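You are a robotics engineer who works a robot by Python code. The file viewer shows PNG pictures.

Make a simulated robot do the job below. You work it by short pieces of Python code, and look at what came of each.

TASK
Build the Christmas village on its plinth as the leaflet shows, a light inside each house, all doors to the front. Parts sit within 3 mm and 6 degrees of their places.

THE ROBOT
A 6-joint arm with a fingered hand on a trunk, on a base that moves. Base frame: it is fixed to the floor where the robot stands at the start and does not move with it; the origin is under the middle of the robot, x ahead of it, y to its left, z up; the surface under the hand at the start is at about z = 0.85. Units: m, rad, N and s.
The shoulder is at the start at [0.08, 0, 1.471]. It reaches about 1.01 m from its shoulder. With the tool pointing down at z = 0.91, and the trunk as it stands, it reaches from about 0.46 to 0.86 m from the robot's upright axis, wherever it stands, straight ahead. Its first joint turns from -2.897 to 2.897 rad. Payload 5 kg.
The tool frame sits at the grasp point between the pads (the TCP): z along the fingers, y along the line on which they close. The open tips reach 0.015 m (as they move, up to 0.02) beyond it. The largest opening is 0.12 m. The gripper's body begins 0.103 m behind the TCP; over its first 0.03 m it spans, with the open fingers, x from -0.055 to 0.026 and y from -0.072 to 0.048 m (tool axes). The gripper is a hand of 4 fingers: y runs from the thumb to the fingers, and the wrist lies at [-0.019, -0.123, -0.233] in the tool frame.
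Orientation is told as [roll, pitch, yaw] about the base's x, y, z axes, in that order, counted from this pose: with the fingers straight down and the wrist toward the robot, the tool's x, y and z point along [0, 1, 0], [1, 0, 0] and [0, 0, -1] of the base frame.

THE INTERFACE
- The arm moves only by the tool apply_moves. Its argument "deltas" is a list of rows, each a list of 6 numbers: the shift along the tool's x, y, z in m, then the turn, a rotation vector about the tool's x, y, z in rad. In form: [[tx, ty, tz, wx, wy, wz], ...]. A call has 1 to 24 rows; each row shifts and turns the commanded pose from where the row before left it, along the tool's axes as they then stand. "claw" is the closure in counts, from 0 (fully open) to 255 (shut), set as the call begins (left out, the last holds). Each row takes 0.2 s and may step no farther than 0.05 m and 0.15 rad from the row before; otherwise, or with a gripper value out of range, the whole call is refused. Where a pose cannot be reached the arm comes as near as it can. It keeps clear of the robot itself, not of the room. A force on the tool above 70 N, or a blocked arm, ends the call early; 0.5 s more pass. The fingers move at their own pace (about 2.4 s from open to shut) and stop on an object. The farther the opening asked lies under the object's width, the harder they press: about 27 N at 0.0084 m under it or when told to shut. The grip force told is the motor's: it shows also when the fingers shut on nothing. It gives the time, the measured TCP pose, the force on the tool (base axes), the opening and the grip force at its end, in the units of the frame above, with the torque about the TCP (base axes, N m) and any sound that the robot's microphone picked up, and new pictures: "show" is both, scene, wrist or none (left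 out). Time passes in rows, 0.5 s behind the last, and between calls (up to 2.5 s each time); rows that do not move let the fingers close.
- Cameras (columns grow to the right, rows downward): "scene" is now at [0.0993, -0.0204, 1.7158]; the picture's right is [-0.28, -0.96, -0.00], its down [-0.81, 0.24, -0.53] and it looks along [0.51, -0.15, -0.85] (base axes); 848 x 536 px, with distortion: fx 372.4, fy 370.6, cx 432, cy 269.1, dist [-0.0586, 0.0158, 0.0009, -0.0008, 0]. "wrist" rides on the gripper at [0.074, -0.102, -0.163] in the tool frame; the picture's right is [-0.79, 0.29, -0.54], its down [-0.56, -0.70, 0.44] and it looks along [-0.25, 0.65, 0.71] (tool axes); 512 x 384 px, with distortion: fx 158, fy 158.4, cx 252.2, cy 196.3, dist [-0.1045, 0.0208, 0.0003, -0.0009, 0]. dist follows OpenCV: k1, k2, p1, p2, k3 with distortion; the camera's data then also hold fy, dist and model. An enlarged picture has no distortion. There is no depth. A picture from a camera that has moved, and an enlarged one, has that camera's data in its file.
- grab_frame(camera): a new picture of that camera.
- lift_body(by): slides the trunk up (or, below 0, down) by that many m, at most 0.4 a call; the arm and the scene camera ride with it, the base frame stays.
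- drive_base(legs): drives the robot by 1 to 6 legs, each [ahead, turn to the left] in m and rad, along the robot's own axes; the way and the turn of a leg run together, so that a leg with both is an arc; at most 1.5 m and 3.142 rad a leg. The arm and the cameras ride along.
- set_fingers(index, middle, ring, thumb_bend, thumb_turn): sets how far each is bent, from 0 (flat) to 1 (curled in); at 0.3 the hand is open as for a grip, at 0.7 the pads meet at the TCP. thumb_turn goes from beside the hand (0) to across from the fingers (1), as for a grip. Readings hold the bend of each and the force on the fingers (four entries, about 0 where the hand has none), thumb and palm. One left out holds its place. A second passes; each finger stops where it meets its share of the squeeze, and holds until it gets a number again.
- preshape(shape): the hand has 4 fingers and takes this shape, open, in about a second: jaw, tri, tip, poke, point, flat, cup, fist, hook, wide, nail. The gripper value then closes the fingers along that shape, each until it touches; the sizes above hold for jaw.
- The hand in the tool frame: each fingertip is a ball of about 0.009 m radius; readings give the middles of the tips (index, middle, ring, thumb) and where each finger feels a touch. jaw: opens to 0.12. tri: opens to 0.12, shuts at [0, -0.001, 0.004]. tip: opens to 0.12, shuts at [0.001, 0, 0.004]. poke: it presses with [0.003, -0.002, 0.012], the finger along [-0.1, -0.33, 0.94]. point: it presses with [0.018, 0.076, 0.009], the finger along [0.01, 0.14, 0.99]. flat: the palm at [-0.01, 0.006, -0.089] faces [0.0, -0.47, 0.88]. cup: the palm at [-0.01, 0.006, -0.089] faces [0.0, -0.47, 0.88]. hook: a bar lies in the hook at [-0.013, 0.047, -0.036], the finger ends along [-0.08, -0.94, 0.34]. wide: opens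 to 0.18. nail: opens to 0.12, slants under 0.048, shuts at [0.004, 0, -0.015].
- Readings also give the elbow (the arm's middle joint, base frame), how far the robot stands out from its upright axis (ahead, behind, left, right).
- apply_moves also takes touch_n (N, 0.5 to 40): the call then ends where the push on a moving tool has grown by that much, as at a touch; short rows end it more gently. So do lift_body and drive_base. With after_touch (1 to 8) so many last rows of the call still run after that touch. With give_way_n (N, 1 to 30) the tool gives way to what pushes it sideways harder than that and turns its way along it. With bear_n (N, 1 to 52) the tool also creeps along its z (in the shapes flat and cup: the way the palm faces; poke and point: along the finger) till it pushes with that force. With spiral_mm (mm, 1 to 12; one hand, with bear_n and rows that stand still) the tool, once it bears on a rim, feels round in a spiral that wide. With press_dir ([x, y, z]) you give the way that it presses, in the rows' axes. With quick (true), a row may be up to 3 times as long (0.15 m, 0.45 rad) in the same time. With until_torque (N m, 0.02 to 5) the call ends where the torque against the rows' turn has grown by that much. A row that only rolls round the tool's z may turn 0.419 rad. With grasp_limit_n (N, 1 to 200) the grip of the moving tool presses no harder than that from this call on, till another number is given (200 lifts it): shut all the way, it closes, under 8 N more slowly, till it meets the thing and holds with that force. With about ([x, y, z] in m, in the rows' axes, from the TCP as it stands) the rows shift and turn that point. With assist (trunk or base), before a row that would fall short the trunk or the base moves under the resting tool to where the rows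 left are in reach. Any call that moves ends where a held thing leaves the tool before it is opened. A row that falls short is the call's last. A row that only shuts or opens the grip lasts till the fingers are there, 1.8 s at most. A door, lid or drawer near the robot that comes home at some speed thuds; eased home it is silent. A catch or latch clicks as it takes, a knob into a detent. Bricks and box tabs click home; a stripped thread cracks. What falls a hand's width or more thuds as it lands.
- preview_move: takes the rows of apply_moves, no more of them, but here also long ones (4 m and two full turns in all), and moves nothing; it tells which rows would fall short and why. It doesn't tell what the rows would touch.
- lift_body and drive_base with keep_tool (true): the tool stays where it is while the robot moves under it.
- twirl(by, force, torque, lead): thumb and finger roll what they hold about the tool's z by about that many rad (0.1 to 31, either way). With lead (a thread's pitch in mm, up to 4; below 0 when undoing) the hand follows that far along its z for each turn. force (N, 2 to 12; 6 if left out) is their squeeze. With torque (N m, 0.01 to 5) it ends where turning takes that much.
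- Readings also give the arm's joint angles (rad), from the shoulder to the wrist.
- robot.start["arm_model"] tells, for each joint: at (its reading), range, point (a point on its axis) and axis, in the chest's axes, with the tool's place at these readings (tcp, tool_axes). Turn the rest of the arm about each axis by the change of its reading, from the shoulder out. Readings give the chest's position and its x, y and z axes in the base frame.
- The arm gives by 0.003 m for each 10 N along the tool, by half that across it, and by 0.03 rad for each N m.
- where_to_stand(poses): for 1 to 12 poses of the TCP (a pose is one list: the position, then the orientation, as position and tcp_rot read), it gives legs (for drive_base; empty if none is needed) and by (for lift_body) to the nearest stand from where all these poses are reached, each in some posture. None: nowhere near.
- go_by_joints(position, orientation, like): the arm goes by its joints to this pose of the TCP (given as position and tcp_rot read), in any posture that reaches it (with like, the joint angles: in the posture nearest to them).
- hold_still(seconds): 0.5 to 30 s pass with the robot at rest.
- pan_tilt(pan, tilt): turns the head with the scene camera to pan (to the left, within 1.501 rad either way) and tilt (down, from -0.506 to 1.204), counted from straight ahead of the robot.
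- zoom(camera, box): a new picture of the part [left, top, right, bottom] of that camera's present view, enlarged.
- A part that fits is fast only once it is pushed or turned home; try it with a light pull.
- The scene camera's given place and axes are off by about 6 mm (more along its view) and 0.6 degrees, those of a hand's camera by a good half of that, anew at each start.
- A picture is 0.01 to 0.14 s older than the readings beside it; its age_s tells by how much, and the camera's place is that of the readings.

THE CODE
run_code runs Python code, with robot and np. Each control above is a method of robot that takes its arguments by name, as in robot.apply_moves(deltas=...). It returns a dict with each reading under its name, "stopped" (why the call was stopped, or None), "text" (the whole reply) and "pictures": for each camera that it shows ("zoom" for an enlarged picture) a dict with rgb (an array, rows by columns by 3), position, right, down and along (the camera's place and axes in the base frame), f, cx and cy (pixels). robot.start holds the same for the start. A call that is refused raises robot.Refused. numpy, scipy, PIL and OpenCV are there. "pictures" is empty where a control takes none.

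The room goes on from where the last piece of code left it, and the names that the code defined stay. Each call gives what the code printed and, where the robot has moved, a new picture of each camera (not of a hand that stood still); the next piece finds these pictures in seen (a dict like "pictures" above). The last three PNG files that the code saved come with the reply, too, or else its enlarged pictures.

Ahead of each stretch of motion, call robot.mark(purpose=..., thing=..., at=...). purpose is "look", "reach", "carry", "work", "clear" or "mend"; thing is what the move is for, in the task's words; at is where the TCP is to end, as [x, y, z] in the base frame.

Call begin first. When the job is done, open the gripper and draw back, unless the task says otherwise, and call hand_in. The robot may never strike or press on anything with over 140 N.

Request:
begin()

```text
The code runs in /workdir/runs/start0.
t: 0.0
position: [0.5196, -0.2904, 1.0951]
tcp_rot: [0.0, 0.0, 0.0]
contact_force: [0.4, -1.1, -0.2]
torque: [0.0, -0.02, -0.05]
finger_gap: 0.1197
grip_force: 0.1
shape: jaw
bend: [0.3, 0.3, 0.3, 0.3, 0.97]
finger forces: [0.1, 0.0, 0.0, 0.1, 0.1, 0.0]
fingertips: [[0.0072, 0.0675, 0.0035], [-0.0138, 0.0695, 0.0048], [-0.0364, 0.0688, 0.0006], [0.0006, -0.0683, 0.0014]]
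joint angles: [0.773, 0.372, 0.0, 2.023, 0.456, -1.868, -0.52]
elbow: [0.2118, -0.1274, 1.1032]
trunk travel left (down, up): [-0.75, 0.09]
robot x, y, heading: [-0.002, -0.0007, -0.005]
stands out: [0.612, 0.296, 0.338, 0.363]
chest position: [0.0007, 0.0, 1.471]
chest axes: [[1.0, 0.0, -0.0001], [0.0, 1.0, 0.0001], [0.0001, -0.0001, 1.0]]
head pan, tilt: [-0.284, 1.011]
at 0 s; pictures: scene, wrist
```

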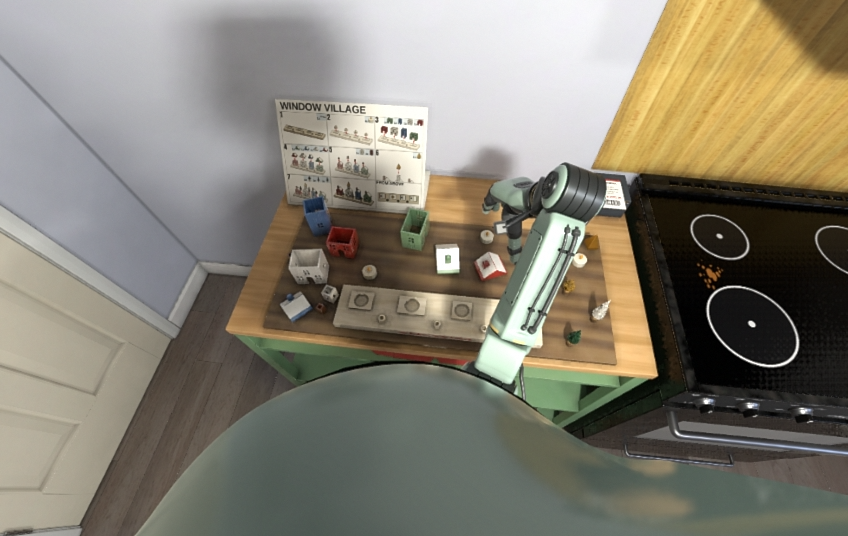

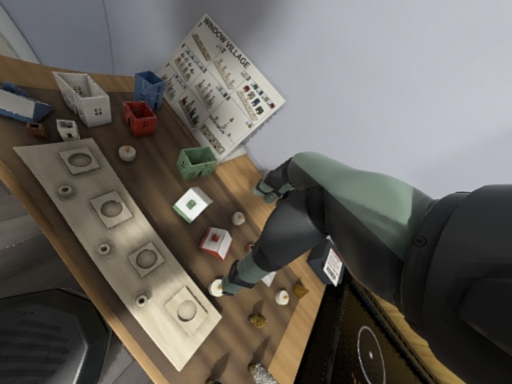

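```python
from PIL import Image
import cv2, os
def save(p,name,scale=1):
    im=Image.fromarray(p['rgb'])
    if scale!=1: im=im.resize((int(im.width*scale),int(im.height*scale)),Image.LANCZOS)
    im.save(name)
z=robot.zoom(camera='scene',box=[270,90,440,220])
p=z['pictures']['zoom']
print({k:(v if k!='rgb' else v.shape) for k,v in p.items()})
save(p,'leaf.png')
print(robot.start.keys())
print(robot.start['arm_model'])
print({k:(v if k!='rgb' else v.shape) for k,v in robot.start['pictures']['scene'].items()})
print({k:(v if k!='rgb' else v.shape) for k,v in robot.start['pictures']['wrist'].items()})
```

```text
{'position': array([ 0.0993, -0.0204,  1.7158]), 'right': array([-2.811e-01, -9.597e-01, -1.000e-04]), 'down': array([-0.8133,  0.2383, -0.5308]), 'along': array([ 0.5094, -0.1491, -0.8475]), 'f': 1488.9, 'cx': 738.6, 'cy': 736.9, 'age_s': 0.048, 'rgb': (540, 848, 3)}
dict_keys(['stopped', 'text', 't', 'position', 'tcp_rot', 'contact_force', 'torque', 'finger_gap', 'grip_force', 'shape', 'bend', 'finger forces', 'fingertips', 'joint angles', 'elbow', 'trunk travel left (down, up)', 'robot x, y, heading', 'stands out', 'chest position', 'chest axes', 'head pan, tilt', 'pictures', 'arm_model'])
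{'at': [0.77353, 0.37088, 0.0, 2.02284, 0.45501, -1.86785, -0.52028], 'range': [[-2.86234, 2.86234], [-1.15192, 2.16421], [0.0, 0.0], [0.03491, 2.56563], [-2.86234, 2.86234], [-2.00713, 2.00713], [-3.00197, 3.00197]], 'point': [[0.0799, 0.0002, 0.1051], [0.0799, 0.0002, 0.0001], [0.1116, -0.0308, -0.1138], [0.2113, -0.1282, -0.3653], [0.2845, -0.1997, -0.3119], [0.3969, -0.3095, -0.1424], [0.4391, -0.3095, -0.1983]], 'axis': [[0.0001, -0.0001, -1.0], [-0.6987, -0.7154, 0.0], [0.0, 0.0, 0.0], [-0.6987, -0.7154, 0.0], [0.4865, -0.4751, 0.7332], [-0.3972, -0.8678, -0.2988], [0.6017, -0.0004, -0.7987]], 'slides': [False, False, False, False, False, False, False], 'tcp': [0.5198, -0.2902, -0.3754], 'tool_axes': [[0.0001, 1.0, -0.0004], [1.0, -0.0001, -0.0001], [-0.0001, -0.0004, -1.0]]}
{'position': array([ 0.0993, -0.0204,  1.7158]), 'right': array([-2.811e-01, -9.597e-01, -1.000e-04]), 'down': array([-0.8133,  0.2383, -0.5308]), 'along': array([ 0.5094, -0.1491, -0.8475]), 'f': 372.4, 'cx': 432.0, 'cy': 269.1, 'fy': 370.6, 'dist': array([-0.0586,  0.0158,  0.0009, -0.0008,  0.    ]), 'model': 'radial', 'age_s': 0.048, 'rgb': (536, 848, 3)}
{'position': array([ 0.4186, -0.2168,  1.2595]), 'right': array([ 0.2875, -0.7892,  0.5427]), 'down': array([-0.7017, -0.5592, -0.4415]), 'along': array([ 0.6519, -0.2538, -0.7145]), 'f': 158.0, 'cx': 252.2, 'cy': 196.3, 'fy': 158.4, 'dist': array([-0.1045,  0.0208,  0.0003, -0.0009,  0.    ]), 'model': 'radial', 'age_s': 0.015, 'rgb': (384, 512, 3)}
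at 0 s; pictures: leaf.png
```

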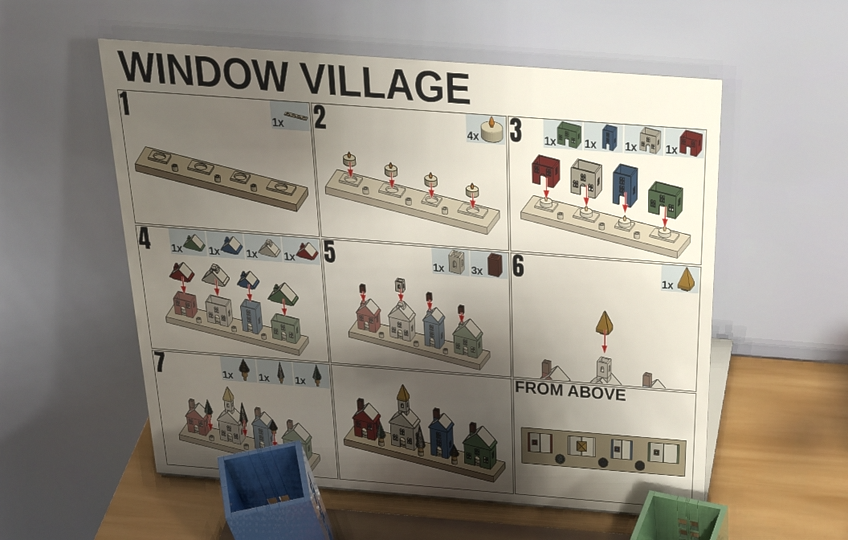

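```python
def zm(box,name,cam='scene',scale=1):
    p=robot.zoom(camera=cam,box=box)['pictures']['zoom']
    save(p,name,scale); return p
a=zm([275,105,380,150],'a.png',scale=1.6)
b=zm([365,110,435,155],'b.png',scale=1.6)
c=zm([278,138,380,180],'c.png',scale=1.6)
print(a['f'],b['f'],c['f'],a['rgb'].shape,b['rgb'].shape)
```

```text
2929.3 4313.5 3029.6 (540, 848, 3) (540, 848, 3)
at 0 s; pictures: a.png, b.png, c.png
```

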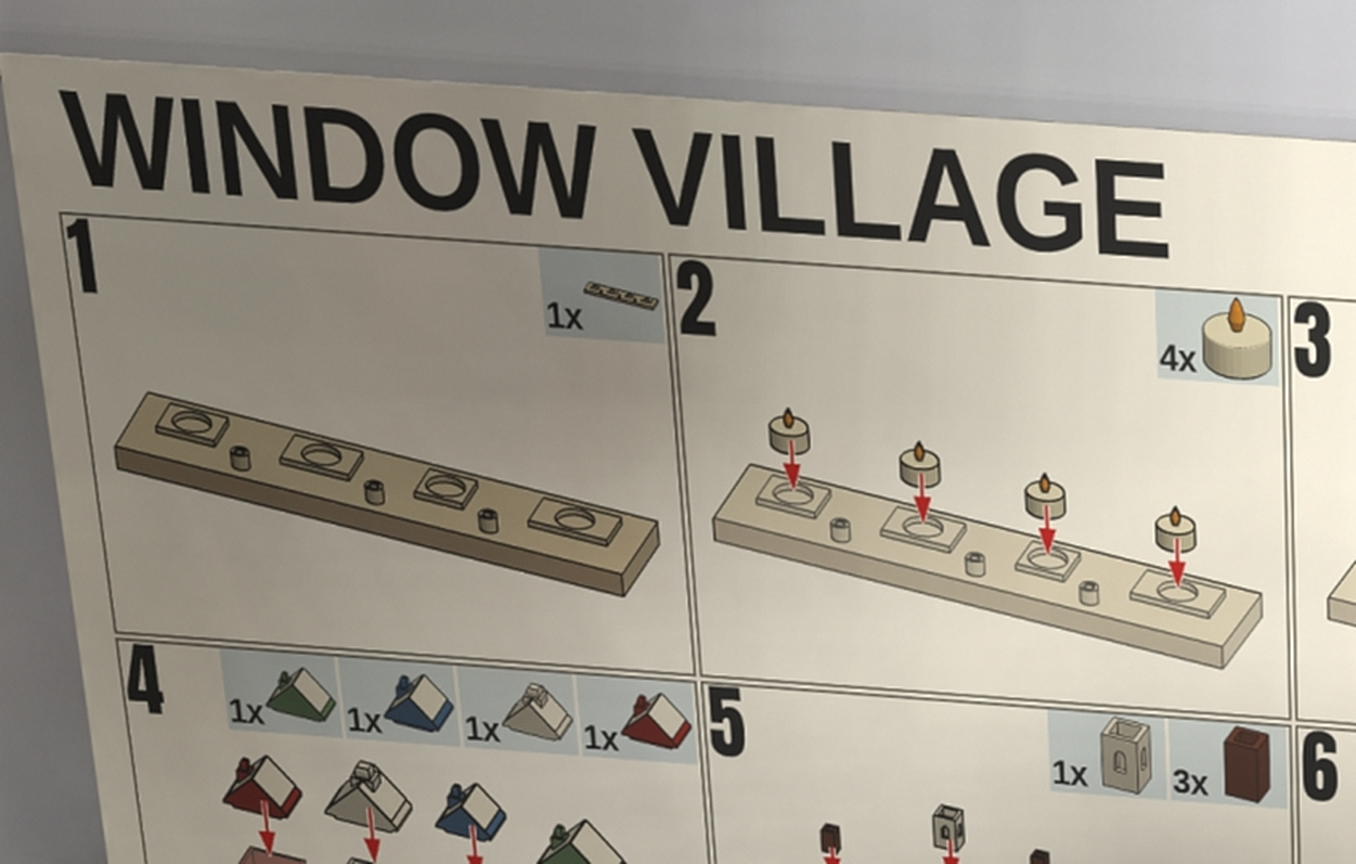

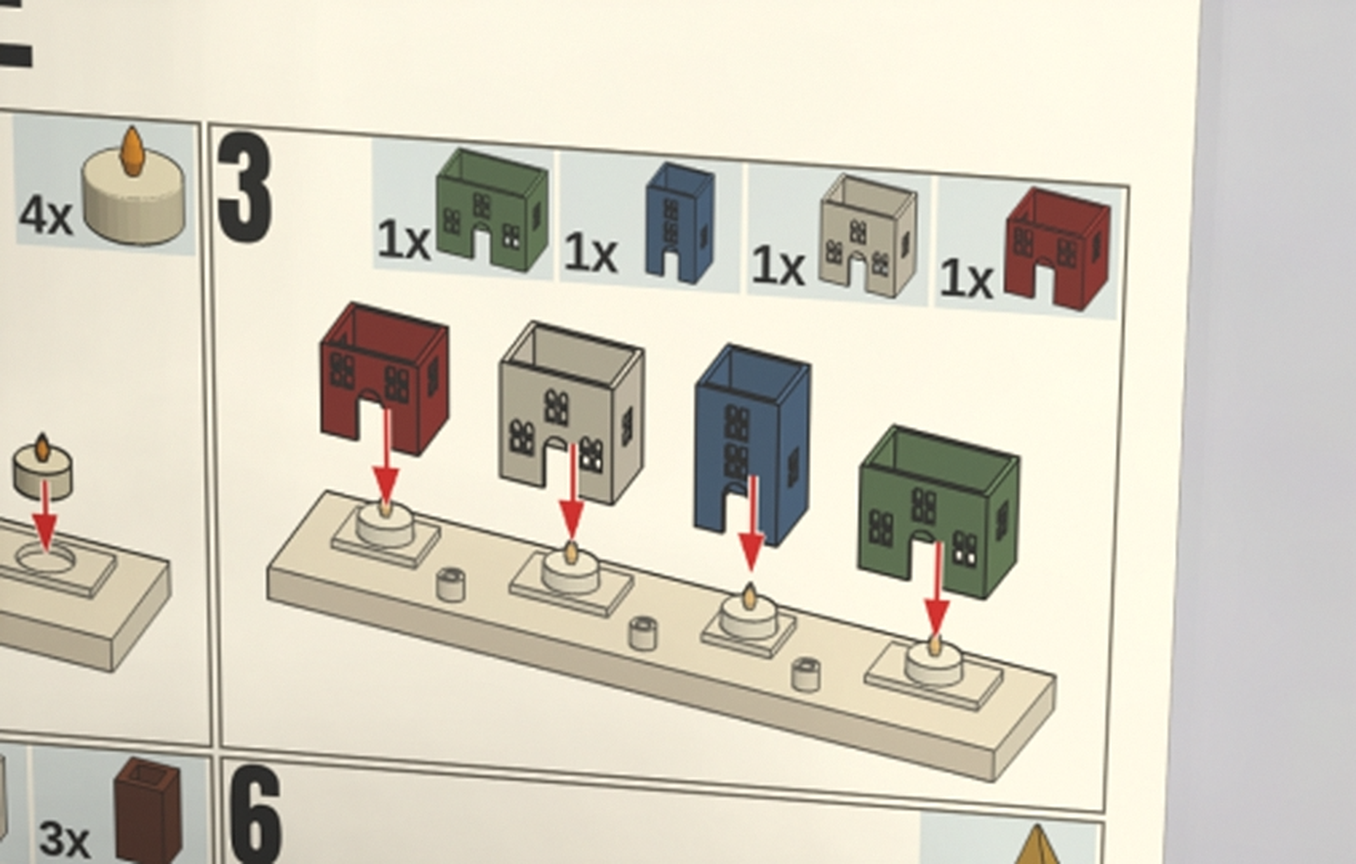

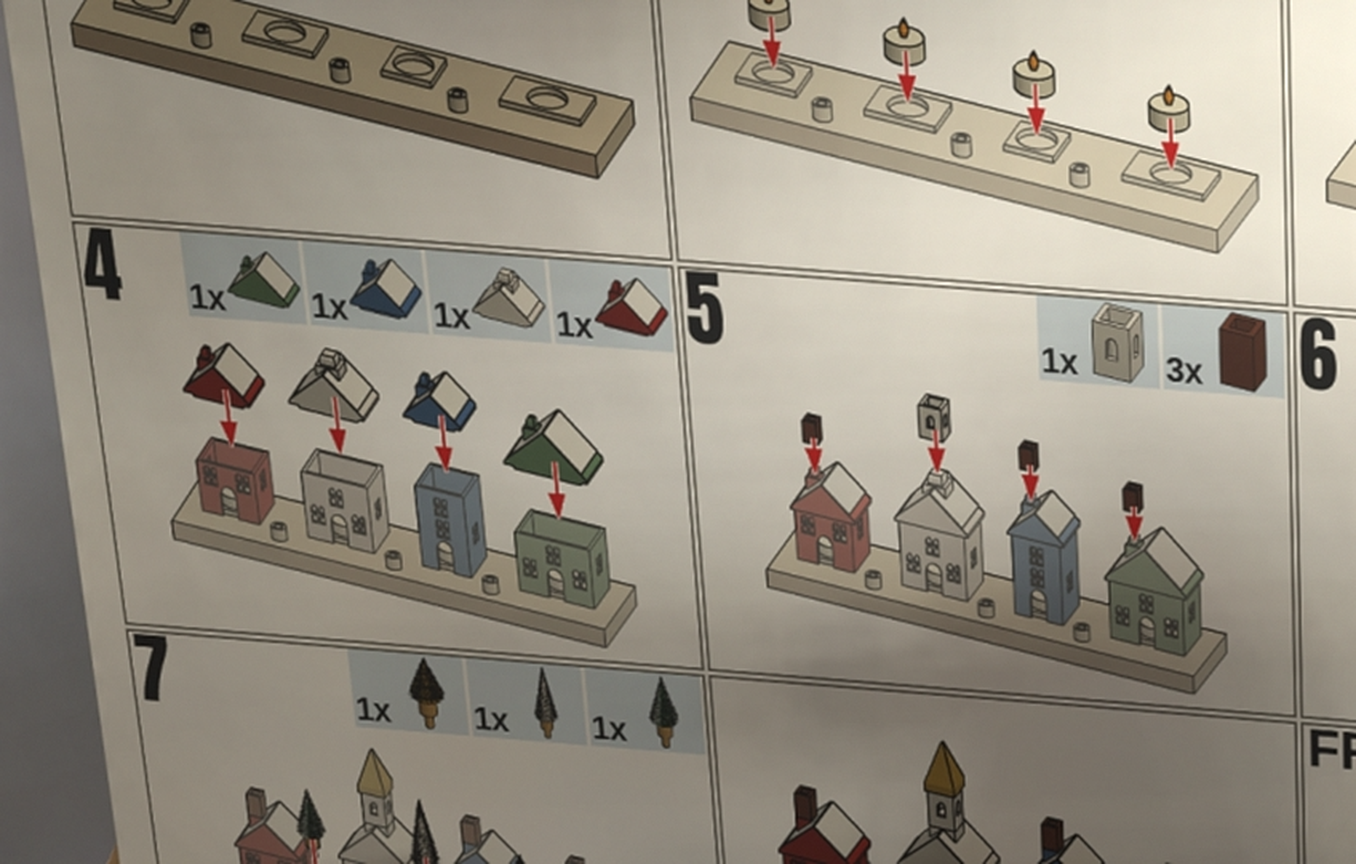

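```python
a=zm([282,170,335,207],'a.png',scale=1.6)
b=zm([328,174,381,210],'b.png',scale=1.6)
c=zm([370,145,430,213],'c.png',scale=1.6)
```

```text
at 0 s; pictures: a.png, b.png, c.png
```

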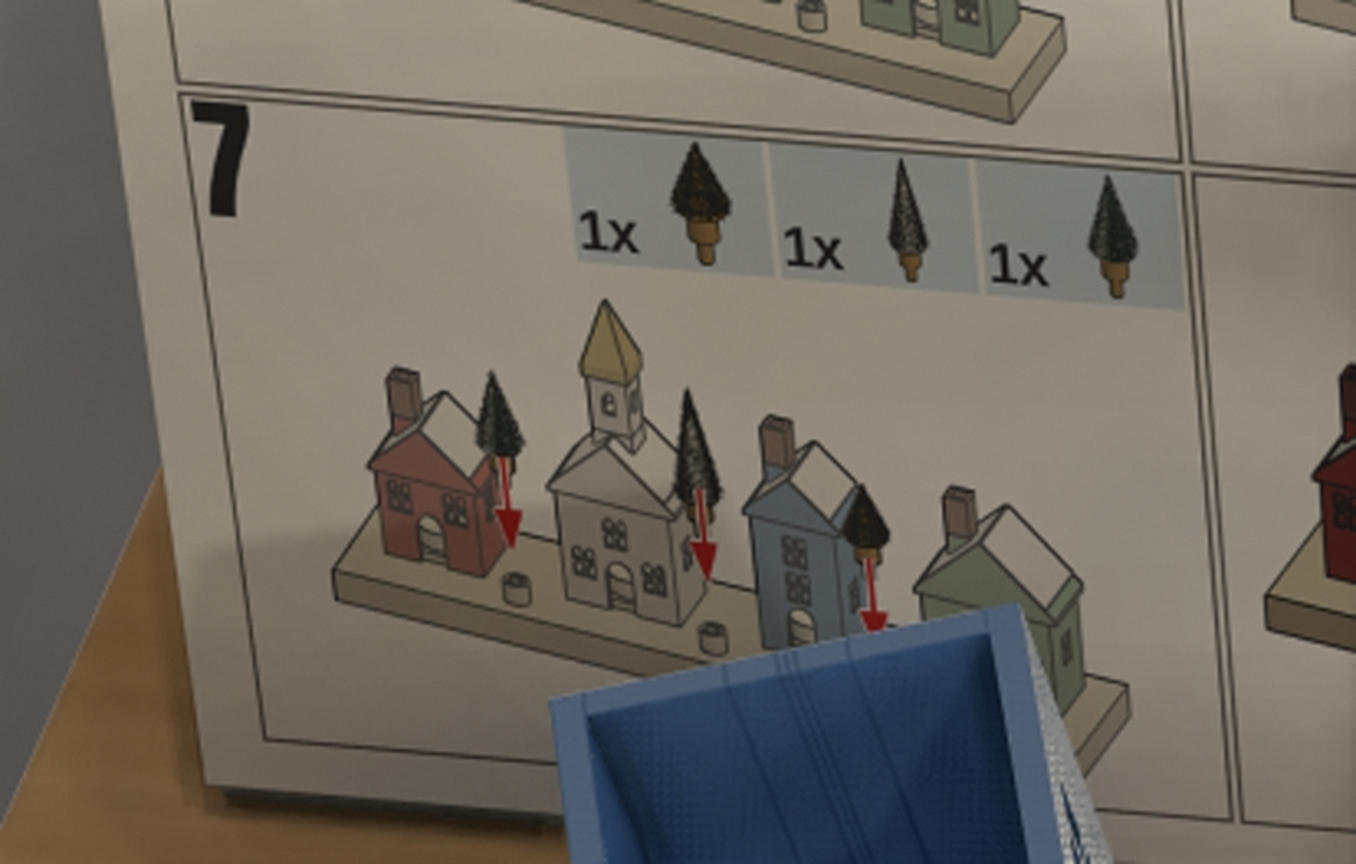

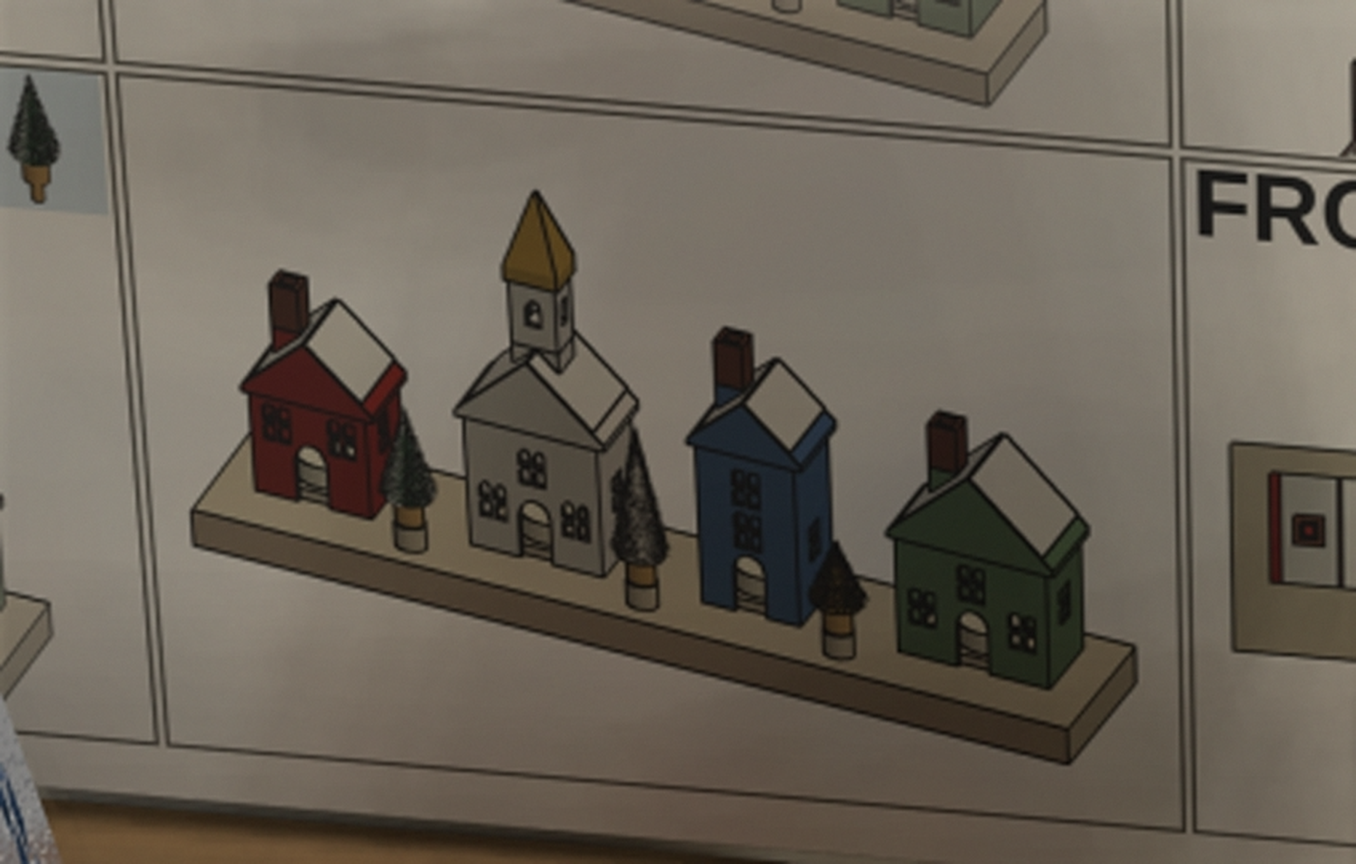

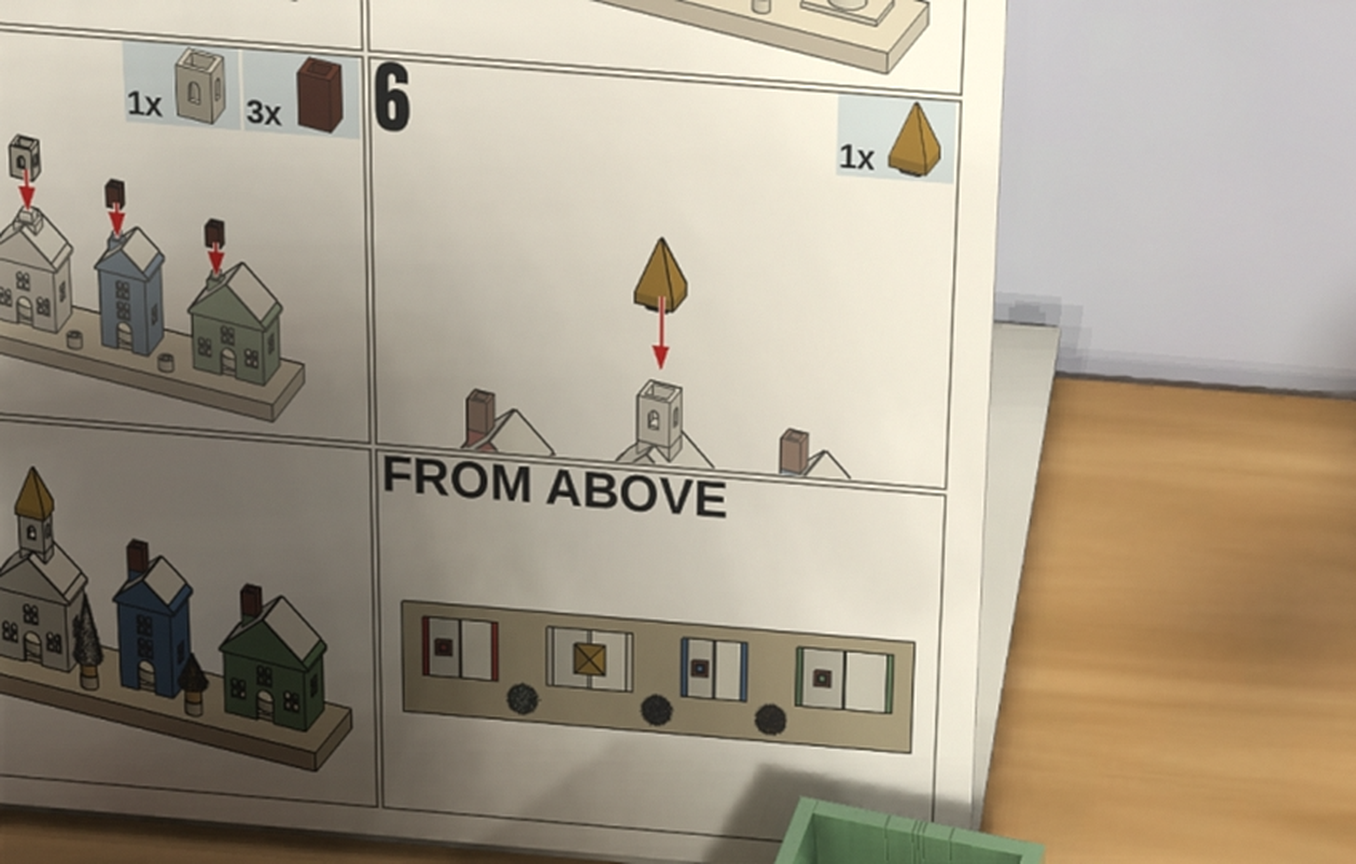

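```python
a=zm([270,190,400,330],'a.png',scale=1.6)
b=zm([390,195,530,290],'b.png',scale=1.6)
c=zm([520,215,630,360],'c.png',scale=1.6)
```

```text
at 0 s; pictures: a.png, b.png, c.png
```

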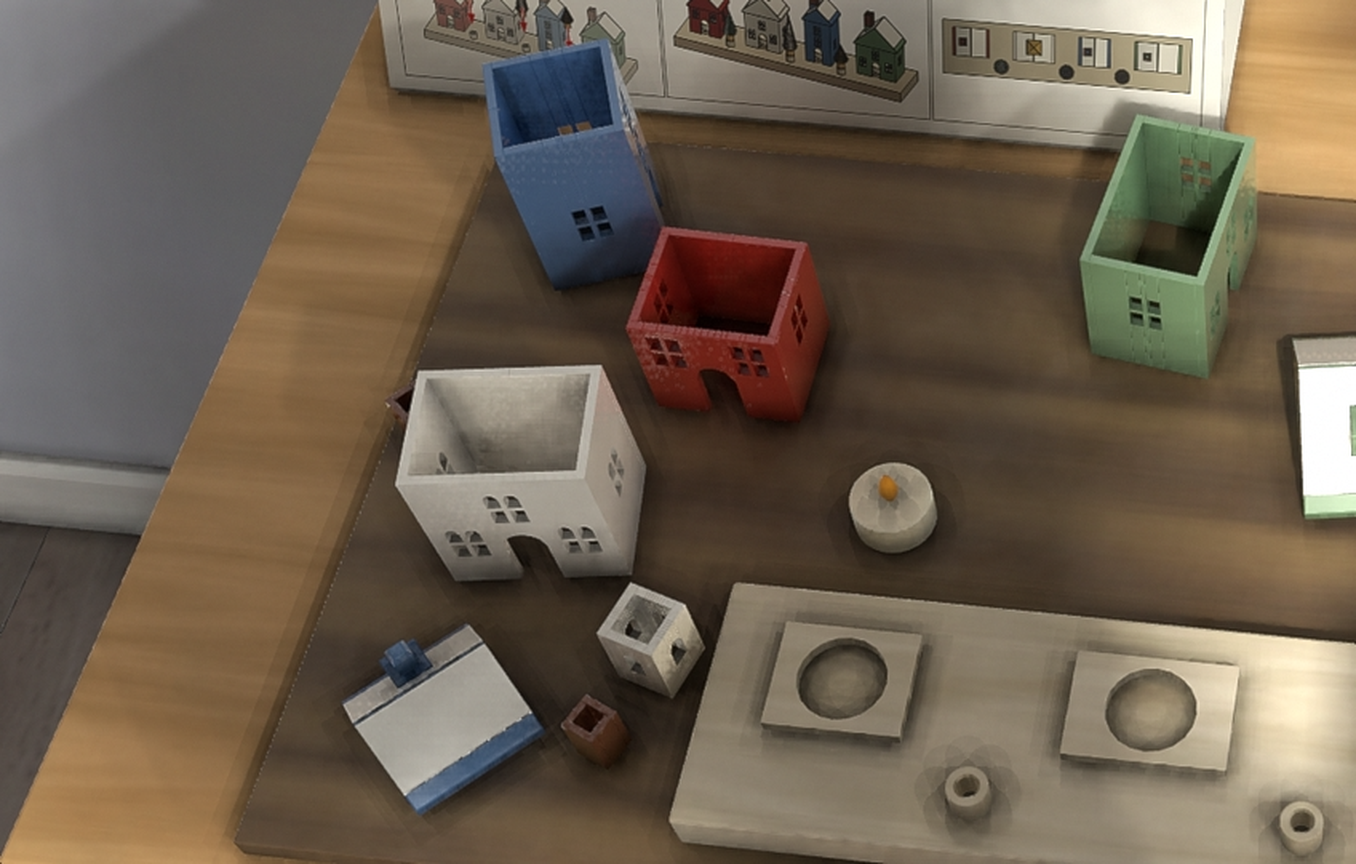

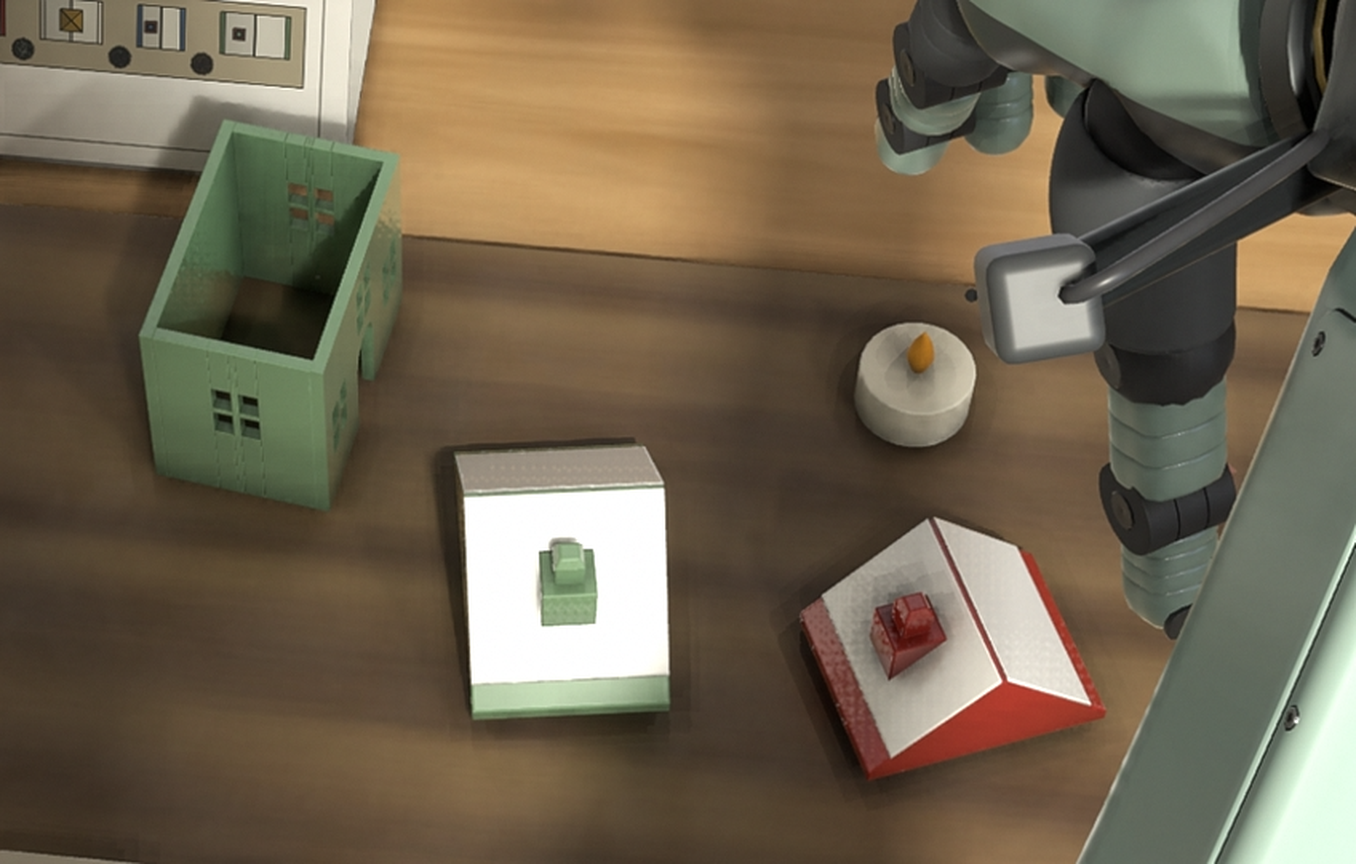

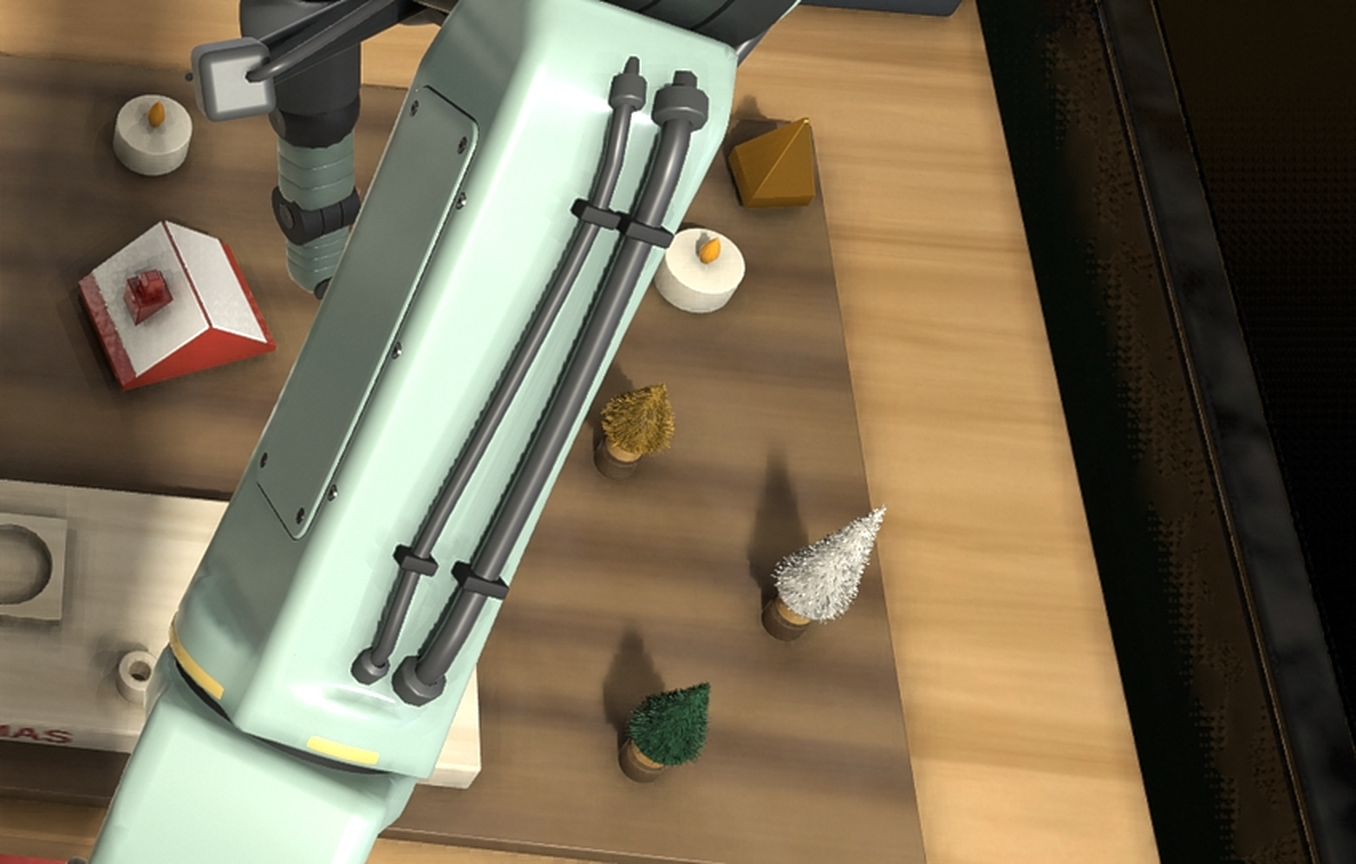

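```python
a=zm([170,180,330,384],'a.png',cam='wrist',scale=1.6)
b=zm([0,50,230,220],'b.png',cam='wrist',scale=1.6)
c=zm([325,270,555,360],'c.png',scale=1.6)
print(a['f'],b['f'],a['rgb'].shape)
```

```text
262.0 308.3 (384, 512, 3)
at 0 s; pictures: a.png, b.png, c.png
```

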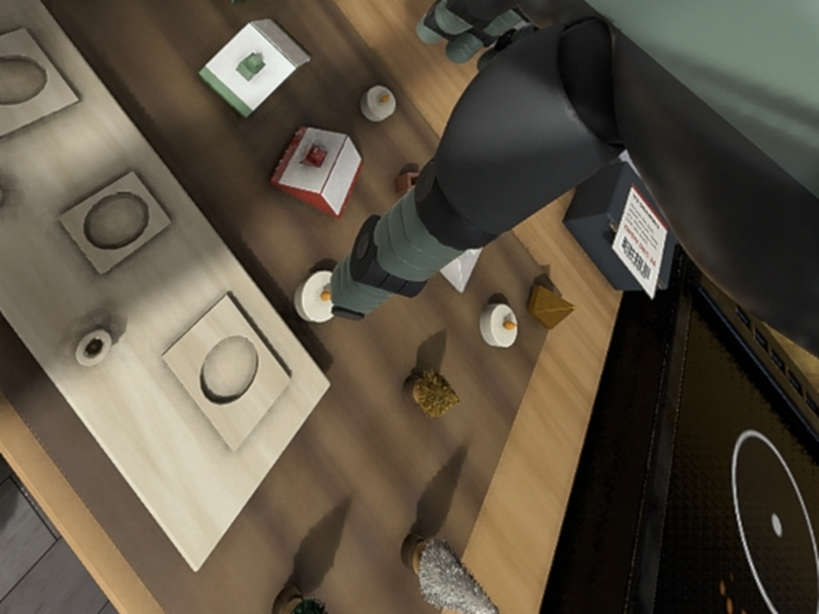

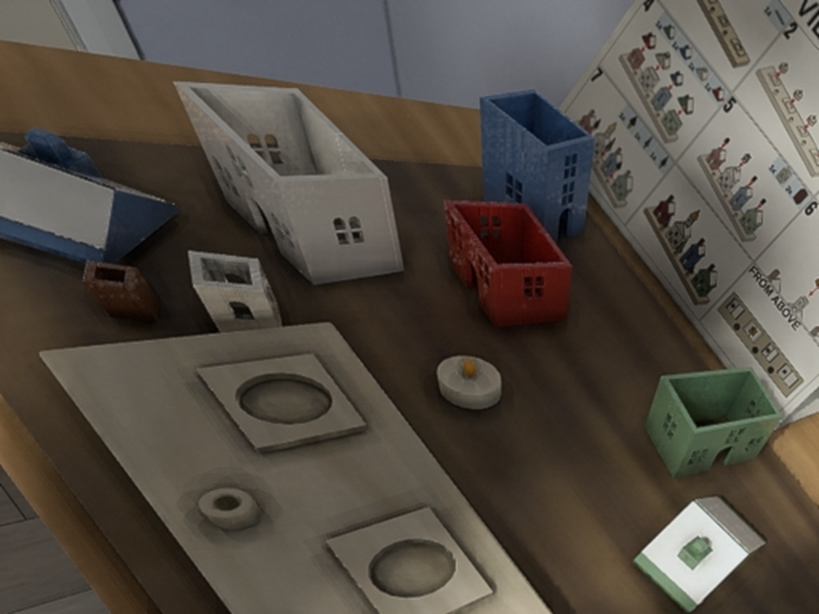

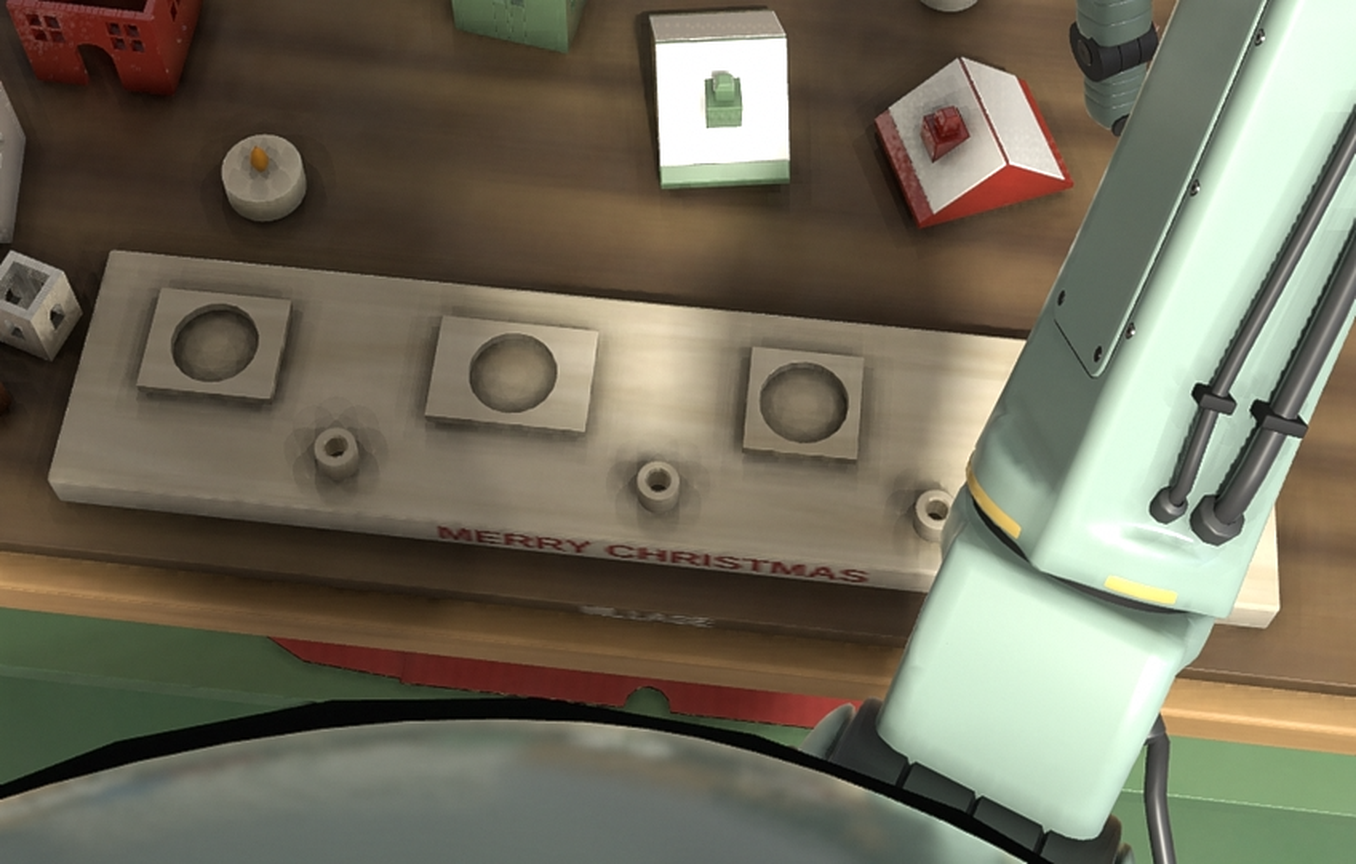

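```python
import pickle, time, copy
from scipy.spatial.transform import Rotation as Rot
from scipy.optimize import least_squares
np.set_printoptions(precision=4,suppress=True,linewidth=150)
R0=np.array([[0,1,0],[1,0,0],[0,0,-1.]])  # columns: tool axes in base
def Rtool(rpy): return Rot.from_euler('xyz',rpy).as_matrix()@R0
def camR(p):
    R=np.array([p['right'],p['down'],p['along']]).T
    u,s,vt=np.linalg.svd(R); return u@vt
def norm_xy(p,uv):
    uv=np.atleast_2d(np.array(uv,float))
    if 'dist' in p:
        K=np.array([[p['f'],0,p['cx']],[0,p.get('fy',p['f']),p['cy']],[0,0,1]])
        return cv2.undistortPointsIter(uv.reshape(-1,1,2),K,np.array(p['dist']),None,None,(3,100,1e-10)).reshape(-1,2)
    return (uv-[p['cx'],p['cy']])/[p['f'],p.get('fy',p['f'])]
def pix(p,Xc):
    Xc=np.atleast_2d(Xc); x=Xc[:,0]/Xc[:,2]; y=Xc[:,1]/Xc[:,2]
    if 'dist' in p:
        k1,k2,p1,p2,k3=p['dist']; r2=x*x+y*y; g=1+k1*r2+k2*r2*r2+k3*r2**3
        x,y=x*g+2*p1*x*y+p2*(r2+2*x*x), y*g+p1*(r2+2*y*y)+2*p2*x*y
    return np.c_[x*p['f']+p['cx'],y*p.get('fy',p['f'])+p['cy']]
CAL={'scene':np.zeros(6),'wrist':np.zeros(6)}
def pose(p,cal=None):
    c=(cal or CAL)[p['cam']]; R=camR(p)
    return np.array(p['position'])+R@c[:3], R@Rot.from_rotvec(c[3:]).as_matrix()
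def proj(p,X,cal=None):
    o,R=pose(p,cal); return pix(p,(np.atleast_2d(X)-o)@R)
def rays(p,uv,cal=None):
    o,R=pose(p,cal); n=norm_xy(p,uv); d=np.c_[n,np.ones(len(n))]@R.T
    return o,d/np.linalg.norm(d,axis=1,keepdims=True)
def onz(p,uv,z,cal=None):
    o,d=rays(p,uv,cal); return o+d*((z-o[2])/d[:,2])[:,None]
def tri(obs,cal=None):
    A=np.zeros((3,3));b=np.zeros(3)
    L=[]
    for p,uv in obs:
        o,d=rays(p,uv,cal); d=d[0]; M=np.eye(3)-np.outer(d,d); A+=M;b+=M@o; L.append((o,M))
    X=np.linalg.solve(A,b); return X,[np.linalg.norm(M@(X-o)) for o,M in L]
PICS={}
def Z(cam,box,key=None):
    p=robot.zoom(camera=cam,box=[int(round(v)) for v in box])['pictures']['zoom']; p['cam']=cam
    if key: PICS[key]=p
    return p
def G(cam,key=None):
    p=robot.grab_frame(camera=cam)['pictures'][cam]; p['cam']=cam
    if key: PICS[key]=p
    return p
S0=G('scene','S0'); W0=G('wrist','W0')
k=0
for y0 in (185,240,290):
    for x0 in (255,335,415,495):
        Z('scene',[x0,y0,x0+125,y0+80],f's0_{k}'); k+=1
k=0
for (x0,y0) in [(0,60),(70,60),(130,60),(0,120),(70,130),(140,130),(200,160),(60,200),(130,200),(200,220),(260,240),(110,270),(180,280),(240,300)]:
    Z('wrist',[x0,y0,x0+100,y0+75],f'w0_{k}'); k+=1
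print([ (k,round(v['f'])) for k,v in PICS.items()])
pts={'plinthFL':(334,321),'plinthBL':(344,285),'pad1':(362,300),'pad2':(412,305),'pad3':(462,310),'blue':(320,228),'red':(343,252),'white':(311,277),'green':(413,243),'l1':(370,274),'l2':(487,239),'l4':(579,262),'spire':(591,245),'tg':(570,343),'tw':(594,318),'ty':(565,290),'broof':(297,310)}
for k,v in pts.items(): print(k,onz(S0,v,0.86)[0])
save(PICS['s0_4'],'a.png',1.6);save(PICS['s0_8'],'b.png',1.6);save(PICS['s0_9'],'c.png',1.6)
```

```text
[('S0', 372), ('W0', 158), ('s0_0', 2458), ('s0_1', 2479), ('s0_2', 2476), ('s0_3', 2450), ('s0_4', 2468), ('s0_5', 2490), ('s0_6', 2484), ('s0_7', 2460), ('s0_8', 2455), ('s0_9', 2479), ('s0_10', 2473), ('s0_11', 2447), ('w0_0', 690), ('w0_1', 658), ('w0_2', 660), ('w0_3', 685), ('w0_4', 658), ('w0_5', 749), ('w0_6', 796), ('w0_7', 650), ('w0_8', 731), ('w0_9', 759), ('w0_10', 694), ('w0_11', 645), ('w0_12', 663), ('w0_13', 632)]
plinthFL [0.5349 0.1077 0.86  ]
plinthBL [0.6314 0.0666 0.86  ]
pad1 [0.5738 0.029  0.86  ]
pad2 [ 0.5236 -0.0913  0.86  ]
pad3 [ 0.4742 -0.2095  0.86  ]
blue [0.8432 0.1039 0.86  ]
red [0.7384 0.0523 0.86  ]
white [0.6811 0.1485 0.86  ]
green [ 0.7132 -0.1439  0.86  ]
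l1 [ 0.6457 -0.0064  0.86  ]
l2 [ 0.6675 -0.3508  0.86  ]
l4 [ 0.5217 -0.5687  0.86  ]
spire [ 0.5644 -0.6307  0.86  ]
tg [ 0.3148 -0.4334  0.86  ]
tw [ 0.3575 -0.5237  0.86  ]
ty [ 0.4523 -0.4896  0.86  ]
broof [0.5919 0.1946 0.86  ]
at 0 s; pictures: a.png, b.png, c.png
```

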